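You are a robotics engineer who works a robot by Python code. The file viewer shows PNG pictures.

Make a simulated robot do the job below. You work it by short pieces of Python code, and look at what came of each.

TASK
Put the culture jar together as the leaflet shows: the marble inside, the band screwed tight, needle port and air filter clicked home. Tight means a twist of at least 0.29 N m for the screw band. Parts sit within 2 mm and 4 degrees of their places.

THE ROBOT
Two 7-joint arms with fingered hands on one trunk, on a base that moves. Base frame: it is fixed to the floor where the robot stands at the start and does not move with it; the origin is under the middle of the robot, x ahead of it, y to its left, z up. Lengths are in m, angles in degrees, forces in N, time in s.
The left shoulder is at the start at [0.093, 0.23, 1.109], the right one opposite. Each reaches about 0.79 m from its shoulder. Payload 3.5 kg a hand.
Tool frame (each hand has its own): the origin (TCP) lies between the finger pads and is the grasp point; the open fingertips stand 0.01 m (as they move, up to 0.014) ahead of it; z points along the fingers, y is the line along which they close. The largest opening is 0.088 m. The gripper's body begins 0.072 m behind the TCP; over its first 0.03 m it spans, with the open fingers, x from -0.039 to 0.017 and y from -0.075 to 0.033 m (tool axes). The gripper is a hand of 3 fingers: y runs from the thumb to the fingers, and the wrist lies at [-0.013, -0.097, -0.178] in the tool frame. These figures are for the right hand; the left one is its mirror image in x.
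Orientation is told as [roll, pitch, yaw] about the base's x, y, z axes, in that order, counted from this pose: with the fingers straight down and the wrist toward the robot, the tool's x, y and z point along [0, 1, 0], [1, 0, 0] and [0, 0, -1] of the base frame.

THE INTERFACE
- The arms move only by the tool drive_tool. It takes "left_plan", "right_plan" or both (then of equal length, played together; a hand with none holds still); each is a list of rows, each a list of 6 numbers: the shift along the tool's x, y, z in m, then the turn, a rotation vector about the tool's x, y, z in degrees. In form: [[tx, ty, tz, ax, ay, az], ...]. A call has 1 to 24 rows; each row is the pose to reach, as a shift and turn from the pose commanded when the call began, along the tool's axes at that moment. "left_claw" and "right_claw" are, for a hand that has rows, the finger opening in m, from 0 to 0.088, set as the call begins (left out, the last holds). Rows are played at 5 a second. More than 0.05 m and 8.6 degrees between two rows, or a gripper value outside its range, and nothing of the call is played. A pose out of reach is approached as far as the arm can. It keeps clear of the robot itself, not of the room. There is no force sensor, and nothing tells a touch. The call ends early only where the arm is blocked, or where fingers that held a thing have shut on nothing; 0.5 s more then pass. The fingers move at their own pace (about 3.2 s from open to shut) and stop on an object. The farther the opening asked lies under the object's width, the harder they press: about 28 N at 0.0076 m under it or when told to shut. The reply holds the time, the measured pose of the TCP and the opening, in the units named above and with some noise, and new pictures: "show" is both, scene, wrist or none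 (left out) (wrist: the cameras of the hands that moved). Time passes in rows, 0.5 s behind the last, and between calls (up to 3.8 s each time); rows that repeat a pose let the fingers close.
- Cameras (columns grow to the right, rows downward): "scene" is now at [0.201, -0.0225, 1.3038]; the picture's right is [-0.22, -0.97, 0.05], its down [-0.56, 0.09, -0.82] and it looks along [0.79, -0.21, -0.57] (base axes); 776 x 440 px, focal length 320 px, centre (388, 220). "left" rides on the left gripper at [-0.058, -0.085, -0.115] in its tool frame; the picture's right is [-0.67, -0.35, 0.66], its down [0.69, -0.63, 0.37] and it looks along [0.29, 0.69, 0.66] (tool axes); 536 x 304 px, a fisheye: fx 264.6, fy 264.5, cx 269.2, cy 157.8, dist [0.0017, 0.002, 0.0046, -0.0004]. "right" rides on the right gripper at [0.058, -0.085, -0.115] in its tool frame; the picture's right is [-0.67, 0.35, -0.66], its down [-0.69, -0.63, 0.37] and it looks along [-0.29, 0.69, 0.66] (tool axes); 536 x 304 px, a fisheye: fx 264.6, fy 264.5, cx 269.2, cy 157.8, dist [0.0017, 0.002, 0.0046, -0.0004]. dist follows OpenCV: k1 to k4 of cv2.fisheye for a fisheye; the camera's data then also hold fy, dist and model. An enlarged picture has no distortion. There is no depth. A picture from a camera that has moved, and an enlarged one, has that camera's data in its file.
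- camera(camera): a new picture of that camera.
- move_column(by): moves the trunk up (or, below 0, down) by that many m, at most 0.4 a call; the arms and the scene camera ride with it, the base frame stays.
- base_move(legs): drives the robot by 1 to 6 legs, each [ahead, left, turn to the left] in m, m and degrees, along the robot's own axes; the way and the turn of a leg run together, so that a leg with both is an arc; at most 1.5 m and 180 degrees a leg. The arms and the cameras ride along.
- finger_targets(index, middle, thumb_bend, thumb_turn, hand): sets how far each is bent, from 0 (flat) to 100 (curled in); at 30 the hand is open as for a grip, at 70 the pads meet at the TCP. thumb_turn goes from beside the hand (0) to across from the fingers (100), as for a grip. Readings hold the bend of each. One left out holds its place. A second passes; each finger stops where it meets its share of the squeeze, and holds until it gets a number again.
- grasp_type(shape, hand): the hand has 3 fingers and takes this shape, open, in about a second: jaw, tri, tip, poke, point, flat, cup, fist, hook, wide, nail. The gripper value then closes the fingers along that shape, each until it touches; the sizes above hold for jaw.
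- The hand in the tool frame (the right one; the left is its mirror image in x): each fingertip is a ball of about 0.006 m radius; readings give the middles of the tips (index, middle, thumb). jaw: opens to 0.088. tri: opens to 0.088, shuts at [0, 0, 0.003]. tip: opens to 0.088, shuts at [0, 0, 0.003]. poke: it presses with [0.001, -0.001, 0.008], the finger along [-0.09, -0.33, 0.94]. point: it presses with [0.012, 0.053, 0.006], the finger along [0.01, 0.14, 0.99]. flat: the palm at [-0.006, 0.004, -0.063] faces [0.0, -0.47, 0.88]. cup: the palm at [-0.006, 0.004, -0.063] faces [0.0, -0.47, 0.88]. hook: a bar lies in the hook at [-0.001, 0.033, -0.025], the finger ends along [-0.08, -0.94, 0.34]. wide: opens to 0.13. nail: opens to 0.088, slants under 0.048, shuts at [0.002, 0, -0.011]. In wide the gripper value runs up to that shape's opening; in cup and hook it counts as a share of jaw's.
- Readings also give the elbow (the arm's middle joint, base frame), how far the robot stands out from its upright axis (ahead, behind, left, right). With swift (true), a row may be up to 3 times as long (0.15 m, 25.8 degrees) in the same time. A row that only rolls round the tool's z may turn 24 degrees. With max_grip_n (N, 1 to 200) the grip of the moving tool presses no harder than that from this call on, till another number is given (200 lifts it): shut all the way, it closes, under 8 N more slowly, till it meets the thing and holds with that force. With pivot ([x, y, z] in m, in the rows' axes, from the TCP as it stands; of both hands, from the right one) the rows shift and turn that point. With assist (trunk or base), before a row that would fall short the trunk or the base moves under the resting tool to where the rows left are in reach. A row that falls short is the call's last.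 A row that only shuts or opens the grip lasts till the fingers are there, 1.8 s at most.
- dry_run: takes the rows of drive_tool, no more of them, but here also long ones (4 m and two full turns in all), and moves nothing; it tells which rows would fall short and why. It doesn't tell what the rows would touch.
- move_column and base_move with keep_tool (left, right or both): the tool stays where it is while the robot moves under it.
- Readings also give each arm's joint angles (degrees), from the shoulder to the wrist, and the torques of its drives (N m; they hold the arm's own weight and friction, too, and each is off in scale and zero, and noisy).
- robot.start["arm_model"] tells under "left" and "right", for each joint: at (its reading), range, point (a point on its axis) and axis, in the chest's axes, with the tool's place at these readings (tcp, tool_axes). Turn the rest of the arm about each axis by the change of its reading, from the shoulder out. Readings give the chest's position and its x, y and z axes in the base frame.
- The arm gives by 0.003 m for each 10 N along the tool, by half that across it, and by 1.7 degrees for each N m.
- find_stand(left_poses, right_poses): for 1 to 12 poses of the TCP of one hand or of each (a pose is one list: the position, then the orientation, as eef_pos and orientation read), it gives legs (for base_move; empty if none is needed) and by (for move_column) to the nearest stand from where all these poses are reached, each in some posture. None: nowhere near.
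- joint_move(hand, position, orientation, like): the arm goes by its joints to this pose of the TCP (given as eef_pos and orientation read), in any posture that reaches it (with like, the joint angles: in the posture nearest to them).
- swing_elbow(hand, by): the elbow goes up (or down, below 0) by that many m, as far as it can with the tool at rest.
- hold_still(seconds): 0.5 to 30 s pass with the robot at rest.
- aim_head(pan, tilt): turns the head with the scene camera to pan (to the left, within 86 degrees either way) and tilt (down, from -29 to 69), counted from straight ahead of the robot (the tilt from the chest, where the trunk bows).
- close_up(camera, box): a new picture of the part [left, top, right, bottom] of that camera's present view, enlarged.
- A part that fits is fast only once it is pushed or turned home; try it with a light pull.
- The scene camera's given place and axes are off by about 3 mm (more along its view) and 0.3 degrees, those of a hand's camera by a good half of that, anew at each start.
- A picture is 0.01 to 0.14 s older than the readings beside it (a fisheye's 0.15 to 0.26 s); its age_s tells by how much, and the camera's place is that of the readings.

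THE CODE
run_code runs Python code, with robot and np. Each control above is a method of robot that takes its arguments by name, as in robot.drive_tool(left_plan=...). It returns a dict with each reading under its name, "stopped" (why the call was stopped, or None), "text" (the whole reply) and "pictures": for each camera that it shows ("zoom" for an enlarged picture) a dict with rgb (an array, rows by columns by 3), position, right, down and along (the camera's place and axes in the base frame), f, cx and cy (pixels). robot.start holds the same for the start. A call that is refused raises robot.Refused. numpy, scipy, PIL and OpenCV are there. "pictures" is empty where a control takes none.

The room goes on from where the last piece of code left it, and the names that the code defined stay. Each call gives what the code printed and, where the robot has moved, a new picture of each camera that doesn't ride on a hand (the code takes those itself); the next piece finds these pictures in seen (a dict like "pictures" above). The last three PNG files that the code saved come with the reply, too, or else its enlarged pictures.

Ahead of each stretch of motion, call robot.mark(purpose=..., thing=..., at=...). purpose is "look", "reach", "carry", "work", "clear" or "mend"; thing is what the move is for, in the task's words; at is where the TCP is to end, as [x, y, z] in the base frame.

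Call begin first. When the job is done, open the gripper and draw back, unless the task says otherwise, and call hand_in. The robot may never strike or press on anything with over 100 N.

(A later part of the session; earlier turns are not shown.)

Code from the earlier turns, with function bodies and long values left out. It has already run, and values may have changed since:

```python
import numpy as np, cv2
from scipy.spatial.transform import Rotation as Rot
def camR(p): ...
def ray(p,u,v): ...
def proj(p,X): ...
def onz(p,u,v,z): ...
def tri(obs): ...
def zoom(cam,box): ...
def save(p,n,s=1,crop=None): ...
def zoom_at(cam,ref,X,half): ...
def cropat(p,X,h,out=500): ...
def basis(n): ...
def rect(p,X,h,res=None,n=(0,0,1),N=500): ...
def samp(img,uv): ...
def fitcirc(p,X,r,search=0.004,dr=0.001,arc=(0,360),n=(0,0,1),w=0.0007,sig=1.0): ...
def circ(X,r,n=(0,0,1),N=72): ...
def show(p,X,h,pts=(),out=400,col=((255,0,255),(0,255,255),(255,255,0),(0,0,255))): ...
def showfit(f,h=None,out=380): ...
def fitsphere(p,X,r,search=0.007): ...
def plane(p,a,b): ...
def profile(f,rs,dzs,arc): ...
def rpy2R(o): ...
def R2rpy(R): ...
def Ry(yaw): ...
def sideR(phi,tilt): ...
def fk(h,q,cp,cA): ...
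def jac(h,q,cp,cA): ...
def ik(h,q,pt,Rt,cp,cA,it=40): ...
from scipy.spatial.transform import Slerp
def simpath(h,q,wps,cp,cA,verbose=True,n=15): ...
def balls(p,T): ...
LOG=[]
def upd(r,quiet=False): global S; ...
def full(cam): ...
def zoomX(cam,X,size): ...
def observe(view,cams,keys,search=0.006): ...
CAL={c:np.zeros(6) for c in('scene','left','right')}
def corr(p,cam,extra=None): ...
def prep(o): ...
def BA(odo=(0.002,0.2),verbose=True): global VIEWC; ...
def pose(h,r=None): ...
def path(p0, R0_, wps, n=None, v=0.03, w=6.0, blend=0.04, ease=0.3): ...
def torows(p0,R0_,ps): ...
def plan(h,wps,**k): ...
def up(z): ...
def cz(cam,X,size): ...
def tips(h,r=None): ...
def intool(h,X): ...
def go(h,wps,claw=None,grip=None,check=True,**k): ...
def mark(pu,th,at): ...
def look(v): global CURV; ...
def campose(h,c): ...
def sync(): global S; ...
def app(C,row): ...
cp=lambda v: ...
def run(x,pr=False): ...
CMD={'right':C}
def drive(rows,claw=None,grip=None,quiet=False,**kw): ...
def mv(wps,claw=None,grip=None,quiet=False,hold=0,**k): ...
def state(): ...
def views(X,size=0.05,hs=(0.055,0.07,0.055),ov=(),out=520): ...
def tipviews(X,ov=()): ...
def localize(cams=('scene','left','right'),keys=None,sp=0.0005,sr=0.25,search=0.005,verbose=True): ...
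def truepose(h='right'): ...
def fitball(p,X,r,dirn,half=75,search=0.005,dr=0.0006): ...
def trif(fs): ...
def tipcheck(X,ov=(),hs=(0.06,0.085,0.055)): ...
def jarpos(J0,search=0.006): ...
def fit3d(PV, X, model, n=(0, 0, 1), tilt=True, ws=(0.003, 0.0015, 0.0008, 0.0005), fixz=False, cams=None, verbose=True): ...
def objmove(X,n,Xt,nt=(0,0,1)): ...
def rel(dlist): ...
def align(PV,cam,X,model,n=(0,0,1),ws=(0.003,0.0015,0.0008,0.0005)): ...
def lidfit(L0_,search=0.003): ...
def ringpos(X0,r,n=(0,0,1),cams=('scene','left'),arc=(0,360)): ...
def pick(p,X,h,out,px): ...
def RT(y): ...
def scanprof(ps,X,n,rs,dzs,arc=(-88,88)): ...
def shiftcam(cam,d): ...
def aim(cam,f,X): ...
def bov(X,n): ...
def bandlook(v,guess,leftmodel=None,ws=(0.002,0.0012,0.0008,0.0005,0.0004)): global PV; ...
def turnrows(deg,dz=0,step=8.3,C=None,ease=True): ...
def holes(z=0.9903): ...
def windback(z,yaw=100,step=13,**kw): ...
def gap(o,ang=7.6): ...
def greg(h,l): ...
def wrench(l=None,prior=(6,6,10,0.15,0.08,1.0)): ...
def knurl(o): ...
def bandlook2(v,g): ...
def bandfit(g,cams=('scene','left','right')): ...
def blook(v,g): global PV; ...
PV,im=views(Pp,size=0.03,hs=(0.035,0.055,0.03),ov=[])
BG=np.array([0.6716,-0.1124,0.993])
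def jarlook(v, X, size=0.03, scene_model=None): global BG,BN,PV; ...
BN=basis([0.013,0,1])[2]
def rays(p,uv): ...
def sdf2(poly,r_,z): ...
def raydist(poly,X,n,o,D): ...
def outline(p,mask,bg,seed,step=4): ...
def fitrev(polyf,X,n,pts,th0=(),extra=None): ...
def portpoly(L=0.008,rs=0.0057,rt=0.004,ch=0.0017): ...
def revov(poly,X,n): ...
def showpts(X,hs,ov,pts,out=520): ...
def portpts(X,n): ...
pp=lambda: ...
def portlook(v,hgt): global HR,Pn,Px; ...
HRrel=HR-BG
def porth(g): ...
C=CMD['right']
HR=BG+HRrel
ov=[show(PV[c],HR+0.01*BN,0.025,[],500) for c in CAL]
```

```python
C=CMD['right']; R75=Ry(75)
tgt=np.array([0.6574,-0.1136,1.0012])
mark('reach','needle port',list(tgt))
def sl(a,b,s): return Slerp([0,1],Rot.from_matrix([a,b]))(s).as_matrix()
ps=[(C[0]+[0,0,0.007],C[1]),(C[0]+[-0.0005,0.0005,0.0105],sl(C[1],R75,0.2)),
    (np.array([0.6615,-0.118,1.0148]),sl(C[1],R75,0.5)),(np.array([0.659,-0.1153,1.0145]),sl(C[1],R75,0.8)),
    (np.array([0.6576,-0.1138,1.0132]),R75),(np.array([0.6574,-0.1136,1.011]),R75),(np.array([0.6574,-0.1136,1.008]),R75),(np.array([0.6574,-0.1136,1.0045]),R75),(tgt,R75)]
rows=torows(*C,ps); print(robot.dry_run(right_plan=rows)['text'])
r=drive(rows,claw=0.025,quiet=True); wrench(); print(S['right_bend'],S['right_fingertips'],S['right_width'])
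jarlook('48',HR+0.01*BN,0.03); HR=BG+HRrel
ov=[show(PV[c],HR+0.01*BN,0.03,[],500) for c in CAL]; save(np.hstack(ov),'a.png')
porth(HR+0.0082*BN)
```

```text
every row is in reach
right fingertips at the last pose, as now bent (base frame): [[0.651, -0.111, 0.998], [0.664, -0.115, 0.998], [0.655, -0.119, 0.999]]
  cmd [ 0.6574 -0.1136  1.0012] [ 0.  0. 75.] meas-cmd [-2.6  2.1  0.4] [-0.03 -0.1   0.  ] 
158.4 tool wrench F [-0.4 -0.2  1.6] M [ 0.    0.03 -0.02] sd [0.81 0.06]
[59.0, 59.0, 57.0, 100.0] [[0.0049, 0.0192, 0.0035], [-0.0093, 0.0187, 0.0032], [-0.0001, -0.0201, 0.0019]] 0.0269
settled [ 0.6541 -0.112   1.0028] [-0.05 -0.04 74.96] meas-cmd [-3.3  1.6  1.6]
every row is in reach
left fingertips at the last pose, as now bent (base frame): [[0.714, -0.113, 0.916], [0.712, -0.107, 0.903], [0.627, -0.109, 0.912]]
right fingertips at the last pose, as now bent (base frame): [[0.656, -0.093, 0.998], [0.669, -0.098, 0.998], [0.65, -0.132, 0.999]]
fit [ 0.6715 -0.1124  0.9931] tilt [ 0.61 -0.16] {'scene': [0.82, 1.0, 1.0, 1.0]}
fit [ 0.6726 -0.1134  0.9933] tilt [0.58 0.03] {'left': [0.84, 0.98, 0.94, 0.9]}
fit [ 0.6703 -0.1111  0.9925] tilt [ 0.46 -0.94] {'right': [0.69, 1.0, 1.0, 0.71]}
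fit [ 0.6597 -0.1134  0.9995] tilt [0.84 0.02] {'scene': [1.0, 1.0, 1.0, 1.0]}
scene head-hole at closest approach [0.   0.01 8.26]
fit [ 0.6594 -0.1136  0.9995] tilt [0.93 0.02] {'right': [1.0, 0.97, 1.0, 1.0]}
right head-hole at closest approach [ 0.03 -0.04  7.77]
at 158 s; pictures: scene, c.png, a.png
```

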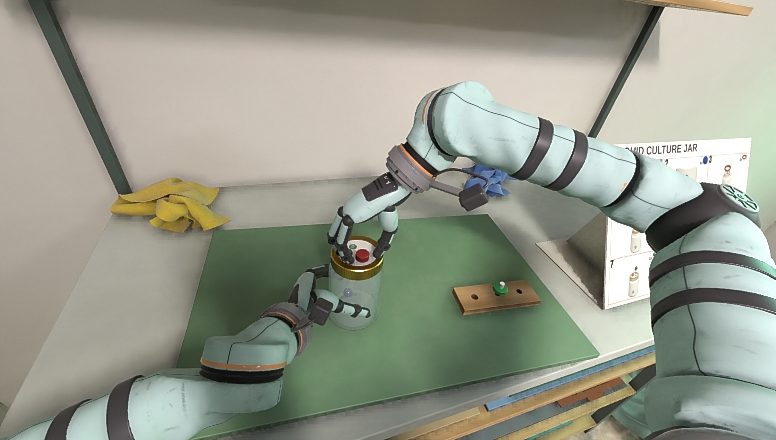

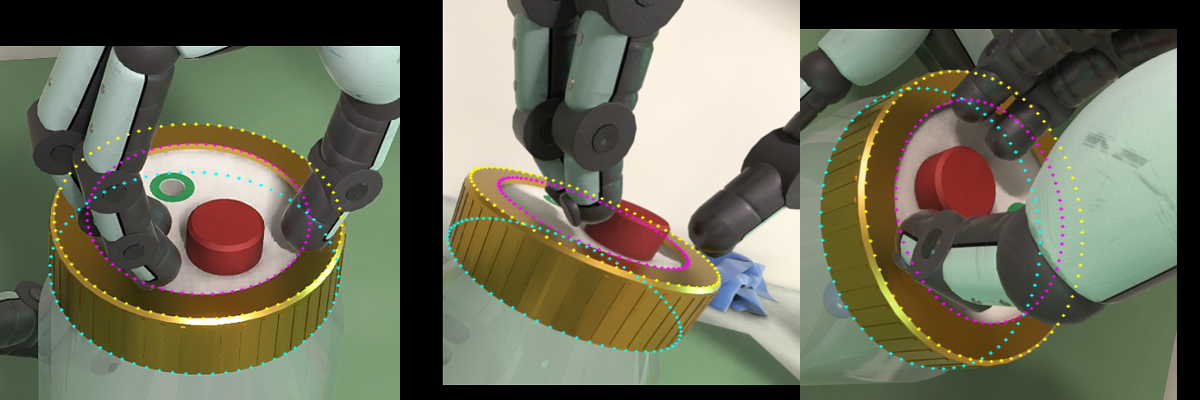

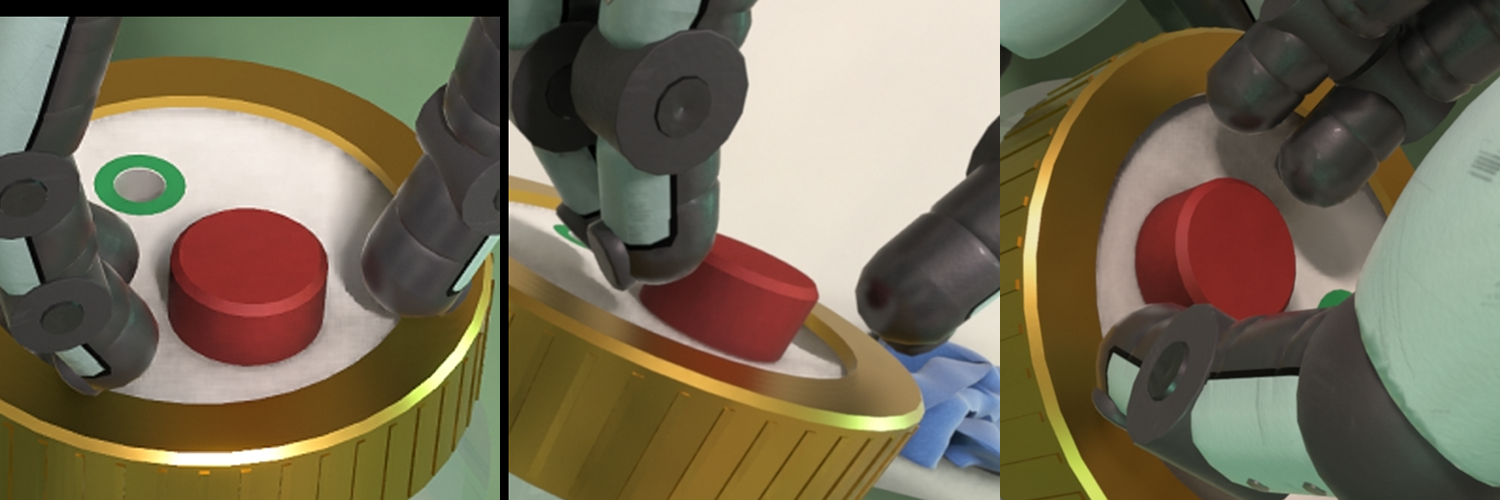

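```python
C=CMD['right']
mark('work','needle port',list(C[0]+np.array([0.0006,0,0.002])))
r=drive(rel([[0.0003,0,0],[0.0006,0,-0.0004],[0.0006,0,-0.0008],[0.0006,0,-0.001],[0.0006,0,-0.001],[0.0006,0,-0.001]]),claw=0.0,grip=12,quiet=True); wrench(); print(S['right_bend'],S['right_fingertips'],S['right_width'])
jarlook('49',HR+0.01*BN,0.03); HR=BG+HRrel
ov=[show(PV[c],HR+0.01*BN,0.03,[],500) for c in CAL]; save(np.hstack(ov),'a.png')
porth(HR+0.0082*BN)
```

```text
cmd [ 0.658  -0.1136  1.0002] [ 0.  0. 75.] meas-cmd [-2.7  2.6  1.7] [-0.03 -0.1   0.  ] 
160.3 tool wrench F [-2.7  2.2  5.1] M [ 0.1  -0.01  0.07] sd [0.8  0.06]
[70.0, 65.0, 63.0, 100.0] [[0.0033, 0.0078, 0.0022], [-0.0089, 0.0127, 0.0039], [0.0003, -0.0124, 0.0024]] 0.0134
settled [ 0.6546 -0.1118  1.0029] [-0.07 -0.02 75.04] meas-cmd [-3.4  1.8  2.7]
every row is in reach
left fingertips at the last pose, as now bent (base frame): [[0.714, -0.113, 0.916], [0.712, -0.107, 0.903], [0.627, -0.109, 0.911]]
right fingertips at the last pose, as now bent (base frame): [[0.654, -0.104, 0.998], [0.668, -0.103, 0.996], [0.653, -0.124, 0.998]]
fit [ 0.6715 -0.112   0.9929] tilt [0.64 0.04] {'scene': [0.85, 1.0, 1.0, 1.0]}
fit [ 0.6718 -0.112   0.9928] tilt [0.66 0.22] {'left': [0.86, 0.91, 0.93, 0.93]}
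fit [ 0.6711 -0.1114  0.9935] tilt [ 0.89 -0.51] {'right': [0.75, 1.0, 0.96, 0.68]}
fit [ 0.6598 -0.1131  0.9993] tilt [0.77 0.31] {'scene': [0.85, 0.97, 1.0, 1.0]}
scene head-hole at closest approach [-0.01 -0.01  8.31]
fit [ 0.6598 -0.1129  0.9993] tilt [ 0.72 -0.3 ] {'right': [0.82, 0.92, 0.93, 1.0]}
right head-hole at closest approach [-0.02  0.03  8.35]
at 160 s; pictures: scene, c.png, a.png
```

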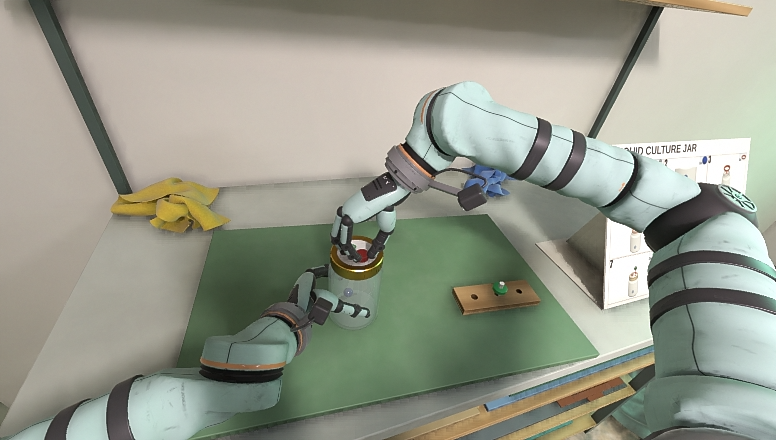

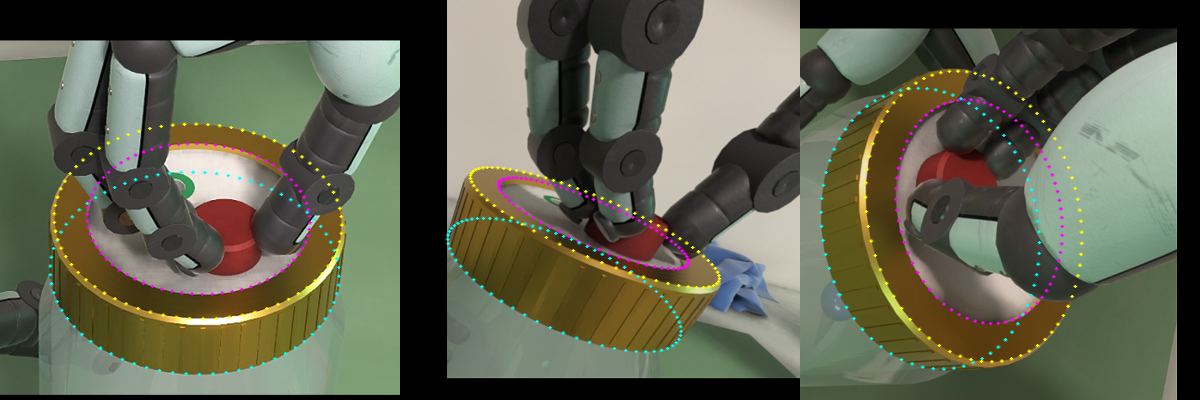

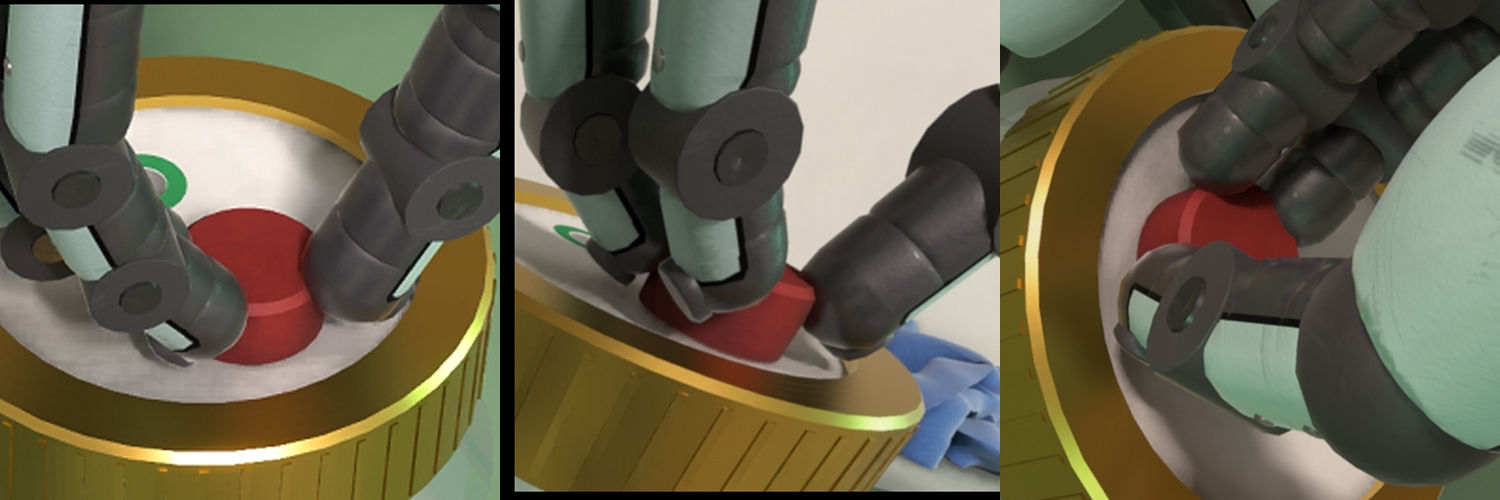

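```python
r=drive(rel([[0,0,0.0015],[0,0,0.003],[0,0,0.004]]),quiet=True); wrench(); print(S['right_bend'],S['right_fingertips'],S['right_width'])
jarlook('50',HR+0.01*BN,0.03); HR=BG+HRrel
ov=[show(PV[c],HR+0.01*BN,0.03,[],500) for c in CAL]; save(np.hstack(ov),'a.png')
porth(HR+0.0084*BN)
```

```text
cmd [ 0.658  -0.1136  1.0042] [ 0.  0. 75.] meas-cmd [-0.7  1.9  1. ] [-0.03 -0.1   0.  ] 
161.4 tool wrench F [-1.6  0.3  2.8] M [ 0.04 -0.02  0.04] sd [0.8  0.06]
[70.0, 66.0, 65.0, 100.0] [[0.0048, 0.0082, 0.0012], [-0.0088, 0.0104, 0.0028], [0.0013, -0.0117, 0.0017]] 0.0107
settled [ 0.6557 -0.111   1.0054] [-0.11 -0.09 74.92] meas-cmd [-2.3  2.6  1.2]
every row is in reach
left fingertips at the last pose, as now bent (base frame): [[0.714, -0.113, 0.916], [0.712, -0.107, 0.903], [0.627, -0.109, 0.912]]
right fingertips at the last pose, as now bent (base frame): [[0.653, -0.104, 1.002], [0.667, -0.105, 1.001], [0.652, -0.124, 1.002]]
fit [ 0.6716 -0.1129  0.9929] tilt [ 0.7  -0.27] {'scene': [0.86, 1.0, 1.0, 1.0]}
fit [ 0.6715 -0.1126  0.9929] tilt [ 0.63 -0.03] {'left': [0.93, 1.0, 0.94, 0.96]}
fit [ 0.6714 -0.1111  0.9931] tilt [ 0.81 -0.67] {'right': [0.79, 1.0, 0.93, 0.66]}
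fit [ 0.6596 -0.1139  0.9995] tilt [ 0.81 -0.06] {'scene': [0.94, 1.0, 1.0, 0.91]}
scene head-hole at closest approach [-0.06 -0.11  8.31]
fit [ 0.6597 -0.114   0.9995] tilt [ 0.91 -0.26] {'right': [0.91, 0.89, 1.0, 0.93]}
right head-hole at closest approach [ 0.01 -0.02  8.21]
at 161 s; pictures: scene, c.png, a.png
```

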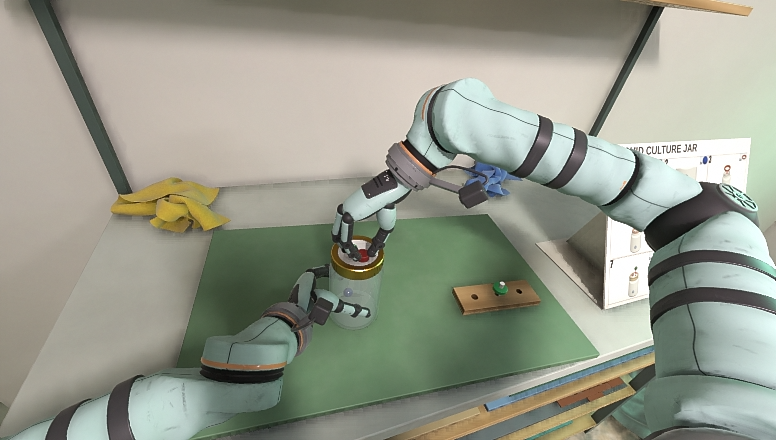

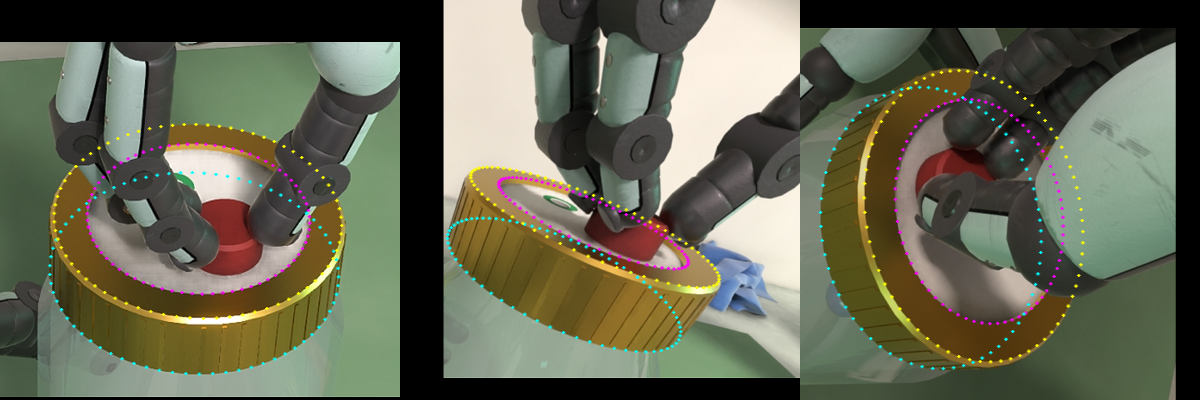

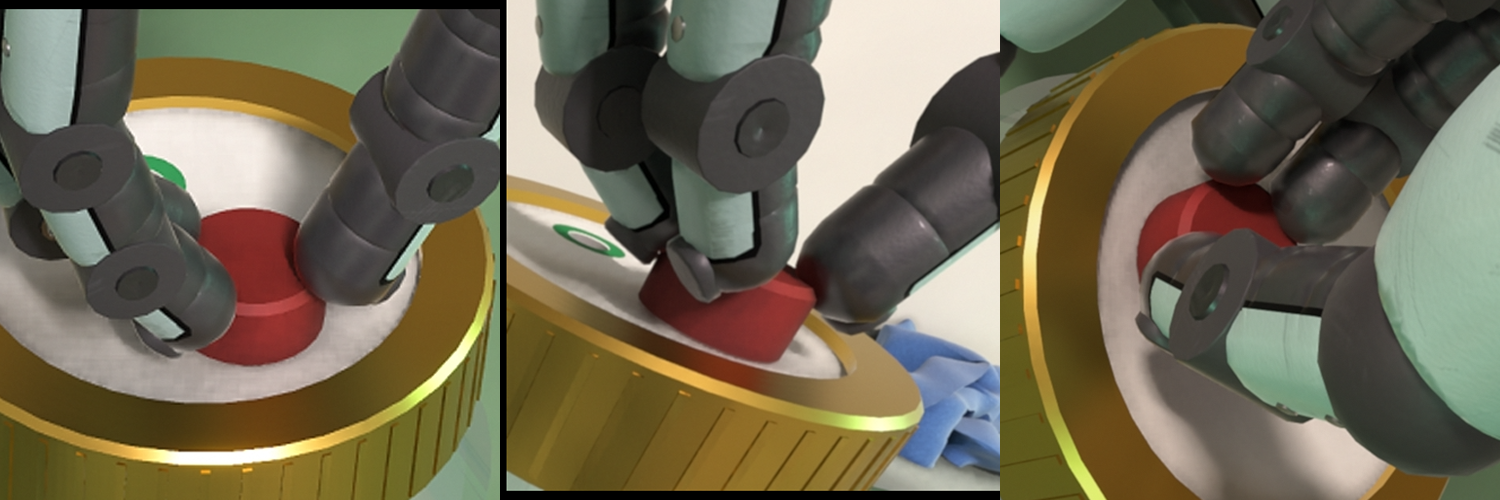

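```python
C=CMD['right']; R88=Ry(88); tgt=np.array([0.6595,-0.1152,0.9992])
print(truepose()[0]-C[0])
mark('mend','needle port',list(tgt))
ps=[(C[0]+[0.0003,-0.0003,0.0005],sl(C[1],R88,0.15)),(C[0]+[0.0009,-0.001,0.0005],sl(C[1],R88,0.5)),(np.array([0.6595,-0.1152,1.0035]),sl(C[1],R88,0.85)),(np.array([0.6595,-0.1152,1.0012]),R88),(tgt,R88)]
rows=torows(*C,ps); print(robot.dry_run(right_plan=rows)['text'])
r=drive(rows,claw=0.017,grip=200,quiet=True); wrench(); print(S['right_bend'],S['right_fingertips'],S['right_width'])
jarlook('51',HR+0.01*BN,0.03); HR=BG+HRrel
ov=[show(PV[c],HR+0.01*BN,0.03,[],500) for c in CAL]; save(np.hstack(ov),'a.png')
porth(HR+0.0082*BN); T=truepose(); print(T[0],T[1].T@(HR-T[0]))
```

```text
[-0.0021  0.0008  0.001 ]
every row is in reach
right fingertips at the last pose, as now bent (base frame): [[0.653, -0.106, 0.997], [0.667, -0.105, 0.996], [0.656, -0.126, 0.997]]
  cmd [ 0.6595 -0.1152  0.9992] [ 0.  0. 88.] meas-cmd [-2.6  2.4  1.6] [-0.11 -0.3   0.2 ] 
162.7 tool wrench F [-0.7  0.1  1.3] M [ 0.04 -0.03  0.02] sd [0.78 0.06]
[66.0, 63.0, 62.0, 100.0] [[0.0046, 0.0123, 0.0029], [-0.0094, 0.0128, 0.0036], [0.0012, -0.0157, 0.0019]] 0.0156
settled [ 0.6581 -0.1135  1.0007] [-0.13  0.01 87.9 ] meas-cmd [-1.4  1.7  1.5]
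every row is in reach
left fingertips at the last pose, as now bent (base frame): [[0.714, -0.113, 0.916], [0.712, -0.107, 0.903], [0.627, -0.109, 0.912]]
right fingertips at the last pose, as now bent (base frame): [[0.653, -0.102, 0.996], [0.667, -0.102, 0.995], [0.656, -0.13, 0.997]]
fit [ 0.6713 -0.1126  0.9932] tilt [ 0.64 -0.17] {'scene': [0.79, 1.0, 1.0, 1.0]}
fit [ 0.6717 -0.1126  0.9929] tilt [0.71 0.01] {'left': [0.89, 0.91, 0.94, 0.92]}
fit [ 0.6715 -0.1117  0.9921] tilt [ 0.57 -0.71] {'right': [0.73, 1.0, 1.0, 0.65]}
fit [ 0.6596 -0.1137  0.9996] tilt [ 0.84 -0.14] {'scene': [1.0, 1.0, 1.0, 1.0]}
scene head-hole at closest approach [-0.   -0.    8.27]
fit [ 0.6595 -0.1137  0.9996] tilt [ 0.43 -0.29] {'right': [1.0, 1.0, 1.0, 1.0]}
right head-hole at closest approach [ 0.02 -0.02  8.1 ]
[ 0.658  -0.1144  1.0018] [-0.0015  0.0008  0.0105]
at 163 s; pictures: scene, c.png, a.png
```

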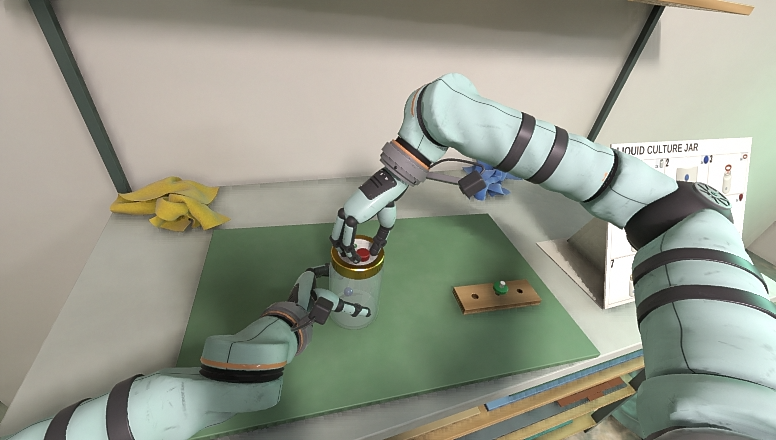

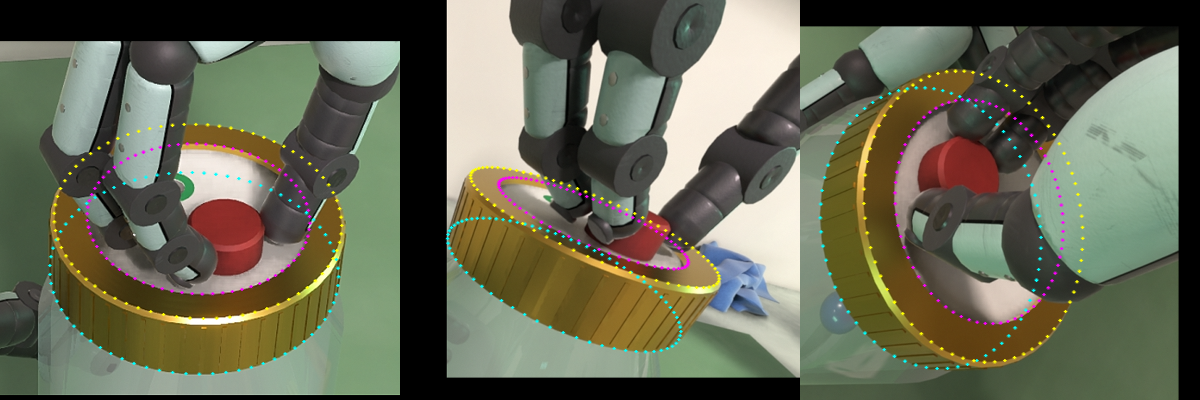

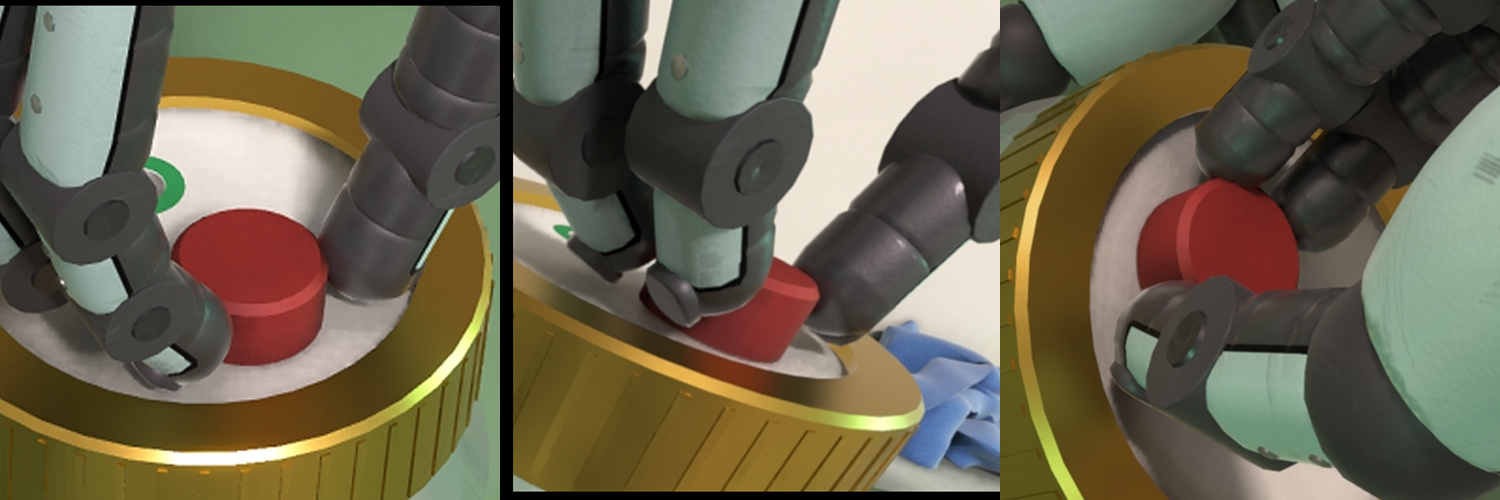

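```python
T=truepose()
tips=[T[0]+T[1]@np.array(t) for t in S['right_fingertips']]
print([((t-HR)*1e3).round(1) for t in tips])
Xn=tips[0]+np.array([0,0.003,-0.004])
P2={c:cz(c,Xn,0.018) for c in ('scene','left')}
ov=[show(P2[c],Xn,0.015,[],700) for c in ('scene','left')]; save(np.hstack(ov),'a.png')
```

```text
[array([-5.7, 11.7,  7.5]), array([ 8.3, 11.7,  6.9]), array([ -3.3, -16.4,   8.5])]
at 163 s; pictures: a.png
```

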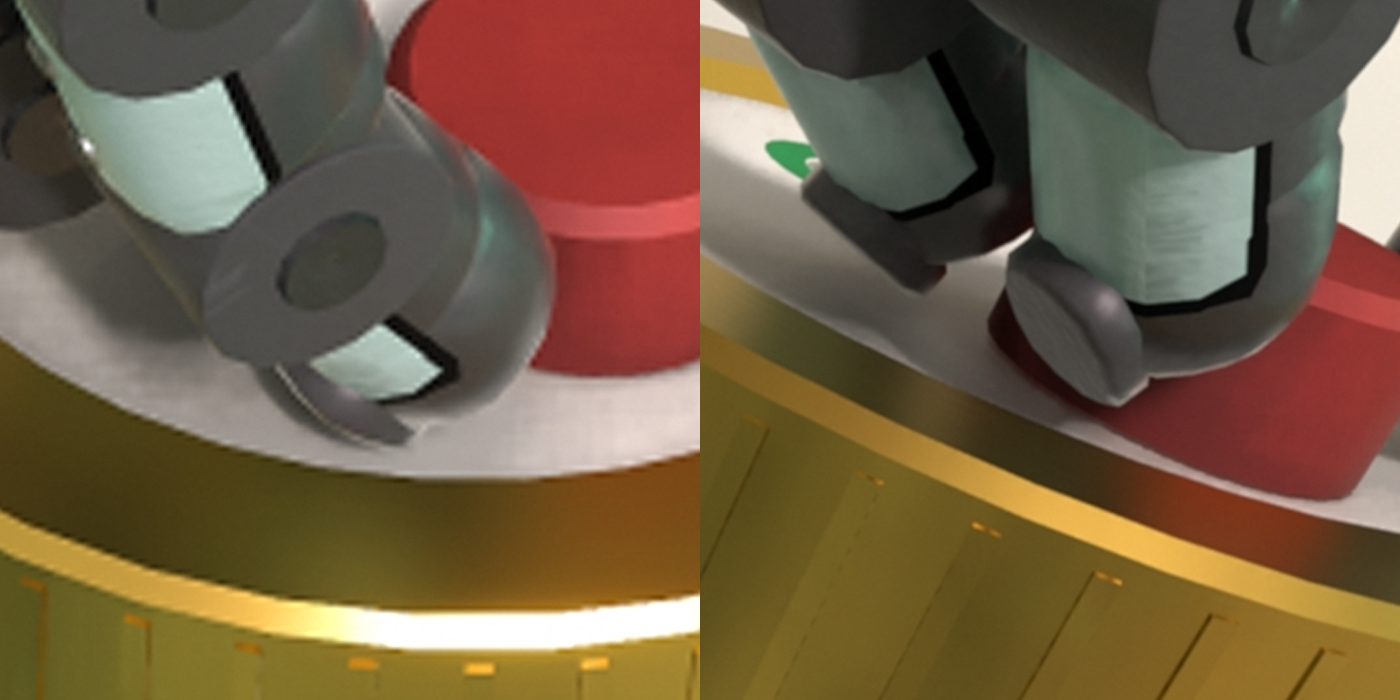

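```python
def unshow(p,X,h,out,a,b):
    u,v=proj(p,np.array(X,float))[0]; c=((np.array(X)-p['position'])@camR(p))[2]; hp=h*p['f']/c; s=out/(2*hp)
    return (p,a/s+u-hp,b/s+v-hp)
X,e=tri([unshow(P2['scene'],Xn,0.015,700,408,442),unshow(P2['left'],Xn,0.015,700,430,398)]); print(((X-HR)*1e3).round(1),e)
X,e=tri([unshow(P2['scene'],Xn,0.015,700,440,370),unshow(P2['left'],Xn,0.015,700,548,272)]); print(((X-HR)*1e3).round(1),e)
def sph(c,r,p):
    d=c-p['position']; d/=np.linalg.norm(d); a=np.cross(d,[0,0,1]); a/=np.linalg.norm(a); b=np.cross(d,a); t=np.linspace(0,2*np.pi,40)
    return c+r*(np.outer(np.cos(t),a)+np.outer(np.sin(t),b))
ov=[show(PV[c],HR+0.008*BN,0.028,[sph(t,0.006,PV[c]) for t in tips],600) for c in CAL]; save(np.hstack(ov),'a.png')
```

```text
[-11.8  15.3   4.1] [0.0003, 0.0003]
[-14.   15.4  10.5] [0.0005, 0.0005]
at 163 s; pictures: a.png
```

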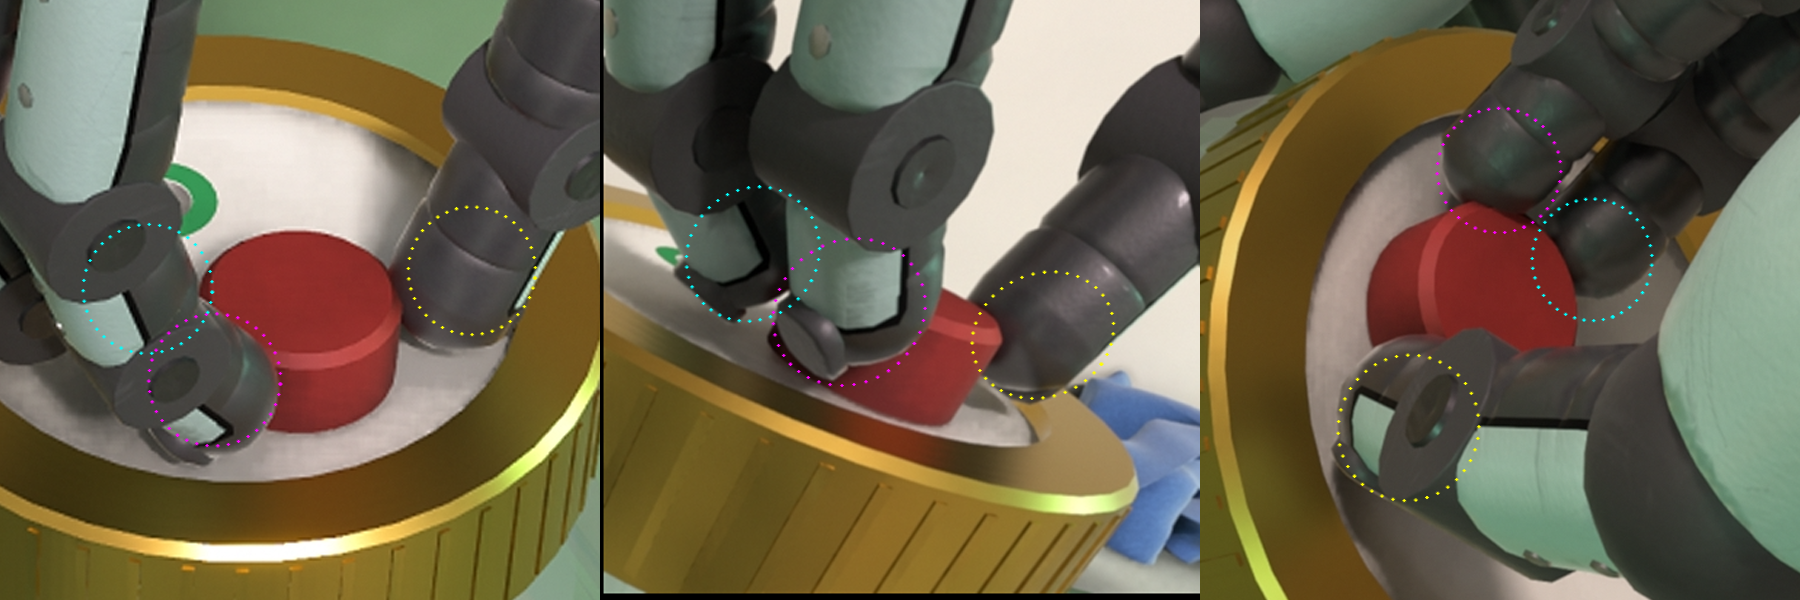

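```python
C=CMD['right']; Rp=Rot.from_rotvec(np.radians(2.5)*R88[:,0]).as_matrix()@R88
print('finger dz',(Rp@np.array([0,0.015,0]))[2]*1e3,R2rpy(Rp))
mark('mend','needle port',list(C[0]+[0,0,-0.003]))
ps=[(C[0]+[0,0,-0.0017],sl(C[1],Rp,0.6)),(C[0]+[0,0,-0.003],Rp)]
rows=torows(*C,ps)
if (Rp@np.array([0,0.015,0]))[2]<0:
    r=drive(rows,quiet=True); wrench(); print(S['right_bend'],S['right_fingertips'],S['right_width'])
    jarlook('52',HR+0.01*BN,0.03); HR=BG+HRrel
    ov=[show(PV[c],HR+0.008*BN,0.028,[],600) for c in CAL]; save(np.hstack(ov),'a.png')
    T=truepose(); print(T[0],T[1].T@(HR-T[0]))
```

```text
finger dz -0.6542908104800399 [ 0.   2.5 88. ]
  cmd [ 0.6595 -0.1152  0.9962] [ 0.   2.5 88. ] meas-cmd [-1.1  3.4  3.3] [0.3  0.09 0.1 ] 
163.6 tool wrench F [-3.  -0.1  6.3] M [ 0.1  -0.04  0.11] sd [0.78 0.06]
[67.0, 65.0, 61.0, 100.0] [[0.0061, 0.011, 0.0014], [-0.0086, 0.0117, 0.0031], [0.0003, -0.0148, 0.0022]] 0.0182
settled [ 0.6576 -0.1129  1.0005] [ 0.16  2.13 87.99] meas-cmd [-1.9  2.3  4.3]
every row is in reach
left fingertips at the last pose, as now bent (base frame): [[0.714, -0.113, 0.916], [0.712, -0.107, 0.903], [0.627, -0.109, 0.911]]
right fingertips at the last pose, as now bent (base frame): [[0.652, -0.103, 0.994], [0.667, -0.103, 0.993], [0.656, -0.129, 0.995]]
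fit [ 0.6713 -0.1126  0.9927] tilt [ 0.46 -0.16] {'scene': [0.77, 1.0, 1.0, 1.0]}
fit [ 0.6713 -0.1126  0.9928] tilt [ 0.49 -0.  ] {'left': [0.85, 0.98, 0.96, 0.87]}
fit [ 0.671  -0.1115  0.9933] tilt [ 0.75 -0.81] {'right': [0.68, 1.0, 1.0, 0.71]}
[ 0.6579 -0.1139  0.9999] [-0.0016  0.0007  0.009 ]
at 164 s; pictures: scene, c.png, a.png
```

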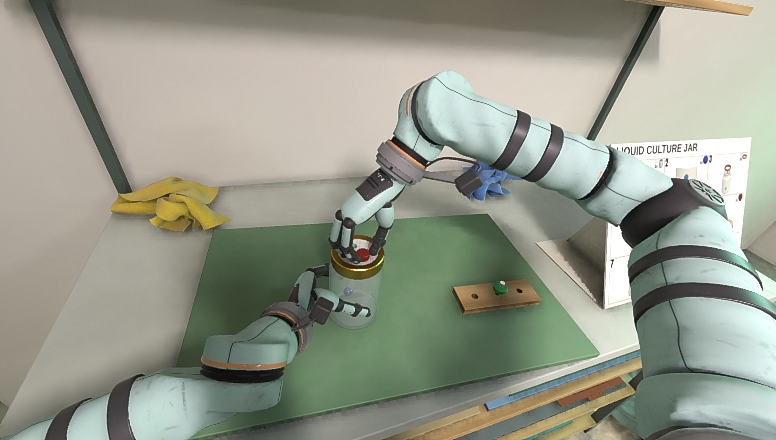

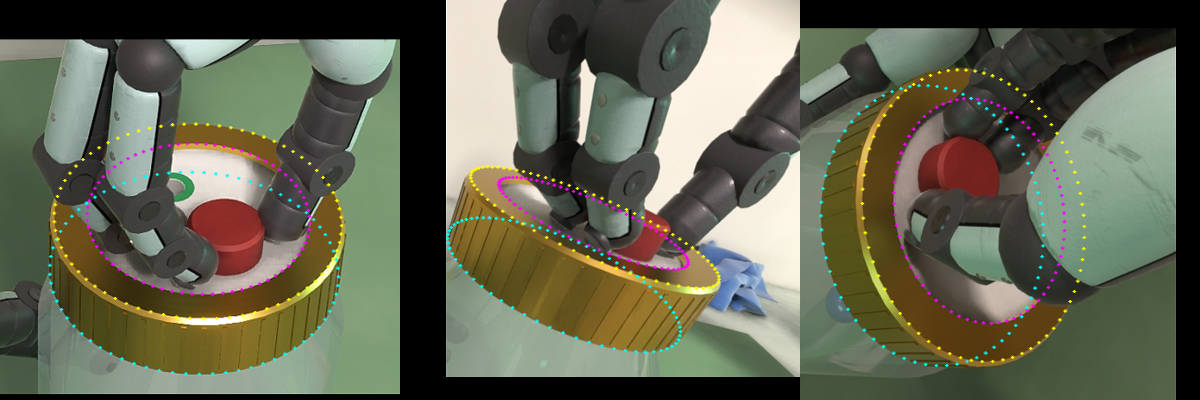

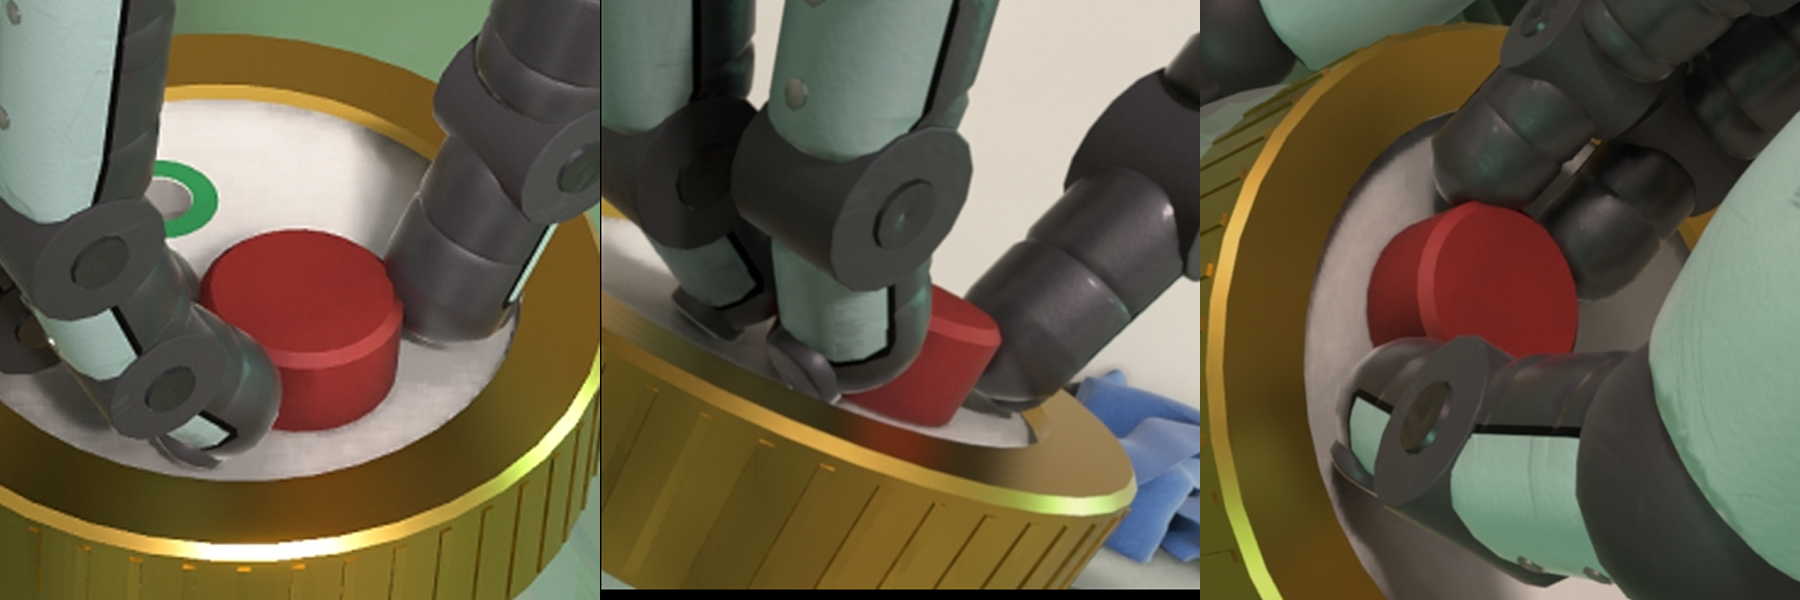

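```python
C=CMD['right']; mark('work','needle port',list(C[0]+[0,0,0.005]))
r=drive(rel([[0,0,0.0004],[0,0,0.0008],[0,0,0.0011],[0,0,0.0014],[0,0,0.0018],[0,0,0.0026],[0,0,0.0038],[0,0,0.005]]),claw=0.0,grip=200,quiet=True); wrench(); print(S['right_bend'],S['right_fingertips'],S['right_width'])
jarlook('53',HR+0.01*BN,0.03); HR=BG+HRrel
ov=[show(PV[c],HR+0.008*BN,0.028,[],600) for c in CAL]; save(np.hstack(ov),'a.png')
T=truepose(); print(T[0],T[1].T@(HR-T[0])); porth(HR+0.0084*BN)
```

```text
cmd [ 0.6595 -0.1152  1.0012] [ 0.   2.5 88. ] meas-cmd [-1.2  0.8 -0.7] [0.1 0.1 0.1] 
165.9 tool wrench F [ 3.4 -1.  -4.9] M [-0.08  0.05 -0.11] sd [0.78 0.06]
[68.0, 66.0, 64.0, 100.0] [[0.0082, 0.009, 0.0024], [-0.0083, 0.0116, 0.0027], [0.0005, -0.0118, 0.0021]] 0.0099
settled [ 0.6579 -0.1129  1.0004] [ 0.24  2.33 87.95] meas-cmd [-1.6  2.3 -0.8]
every row is in reach
left fingertips at the last pose, as now bent (base frame): [[0.713, -0.113, 0.916], [0.711, -0.107, 0.903], [0.627, -0.108, 0.911]]
right fingertips at the last pose, as now bent (base frame): [[0.65, -0.105, 0.999], [0.666, -0.104, 0.998], [0.656, -0.126, 1.0]]
fit [ 0.6713 -0.1119  0.9928] tilt [0.56 0.25] {'scene': [0.85, 1.0, 1.0, 1.0]}
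fit [ 0.6712 -0.1117  0.9929] tilt [0.61 0.39] {'left': [0.88, 0.87, 0.94, 0.88]}
fit [ 0.6706 -0.1102  0.9933] tilt [ 0.85 -0.52] {'right': [0.65, 1.0, 0.96, 0.79]}
[ 0.6585 -0.1146  0.9998] [-0.0009  0.0021  0.0088]
fit [ 0.6593 -0.1127  0.9994] tilt [ 0.74 -0.03] {'scene': [0.79, 0.91, 0.97, 1.0]}
scene head-hole at closest approach [0.01 0.02 8.22]
fit [ 0.6594 -0.1131  0.9994] tilt [0.91 0.33] {'right': [1.0, 1.0, 1.0, 0.93]}
right head-hole at closest approach [ 0.07 -0.05  8.13]
at 166 s; pictures: scene, c.png, a.png
```

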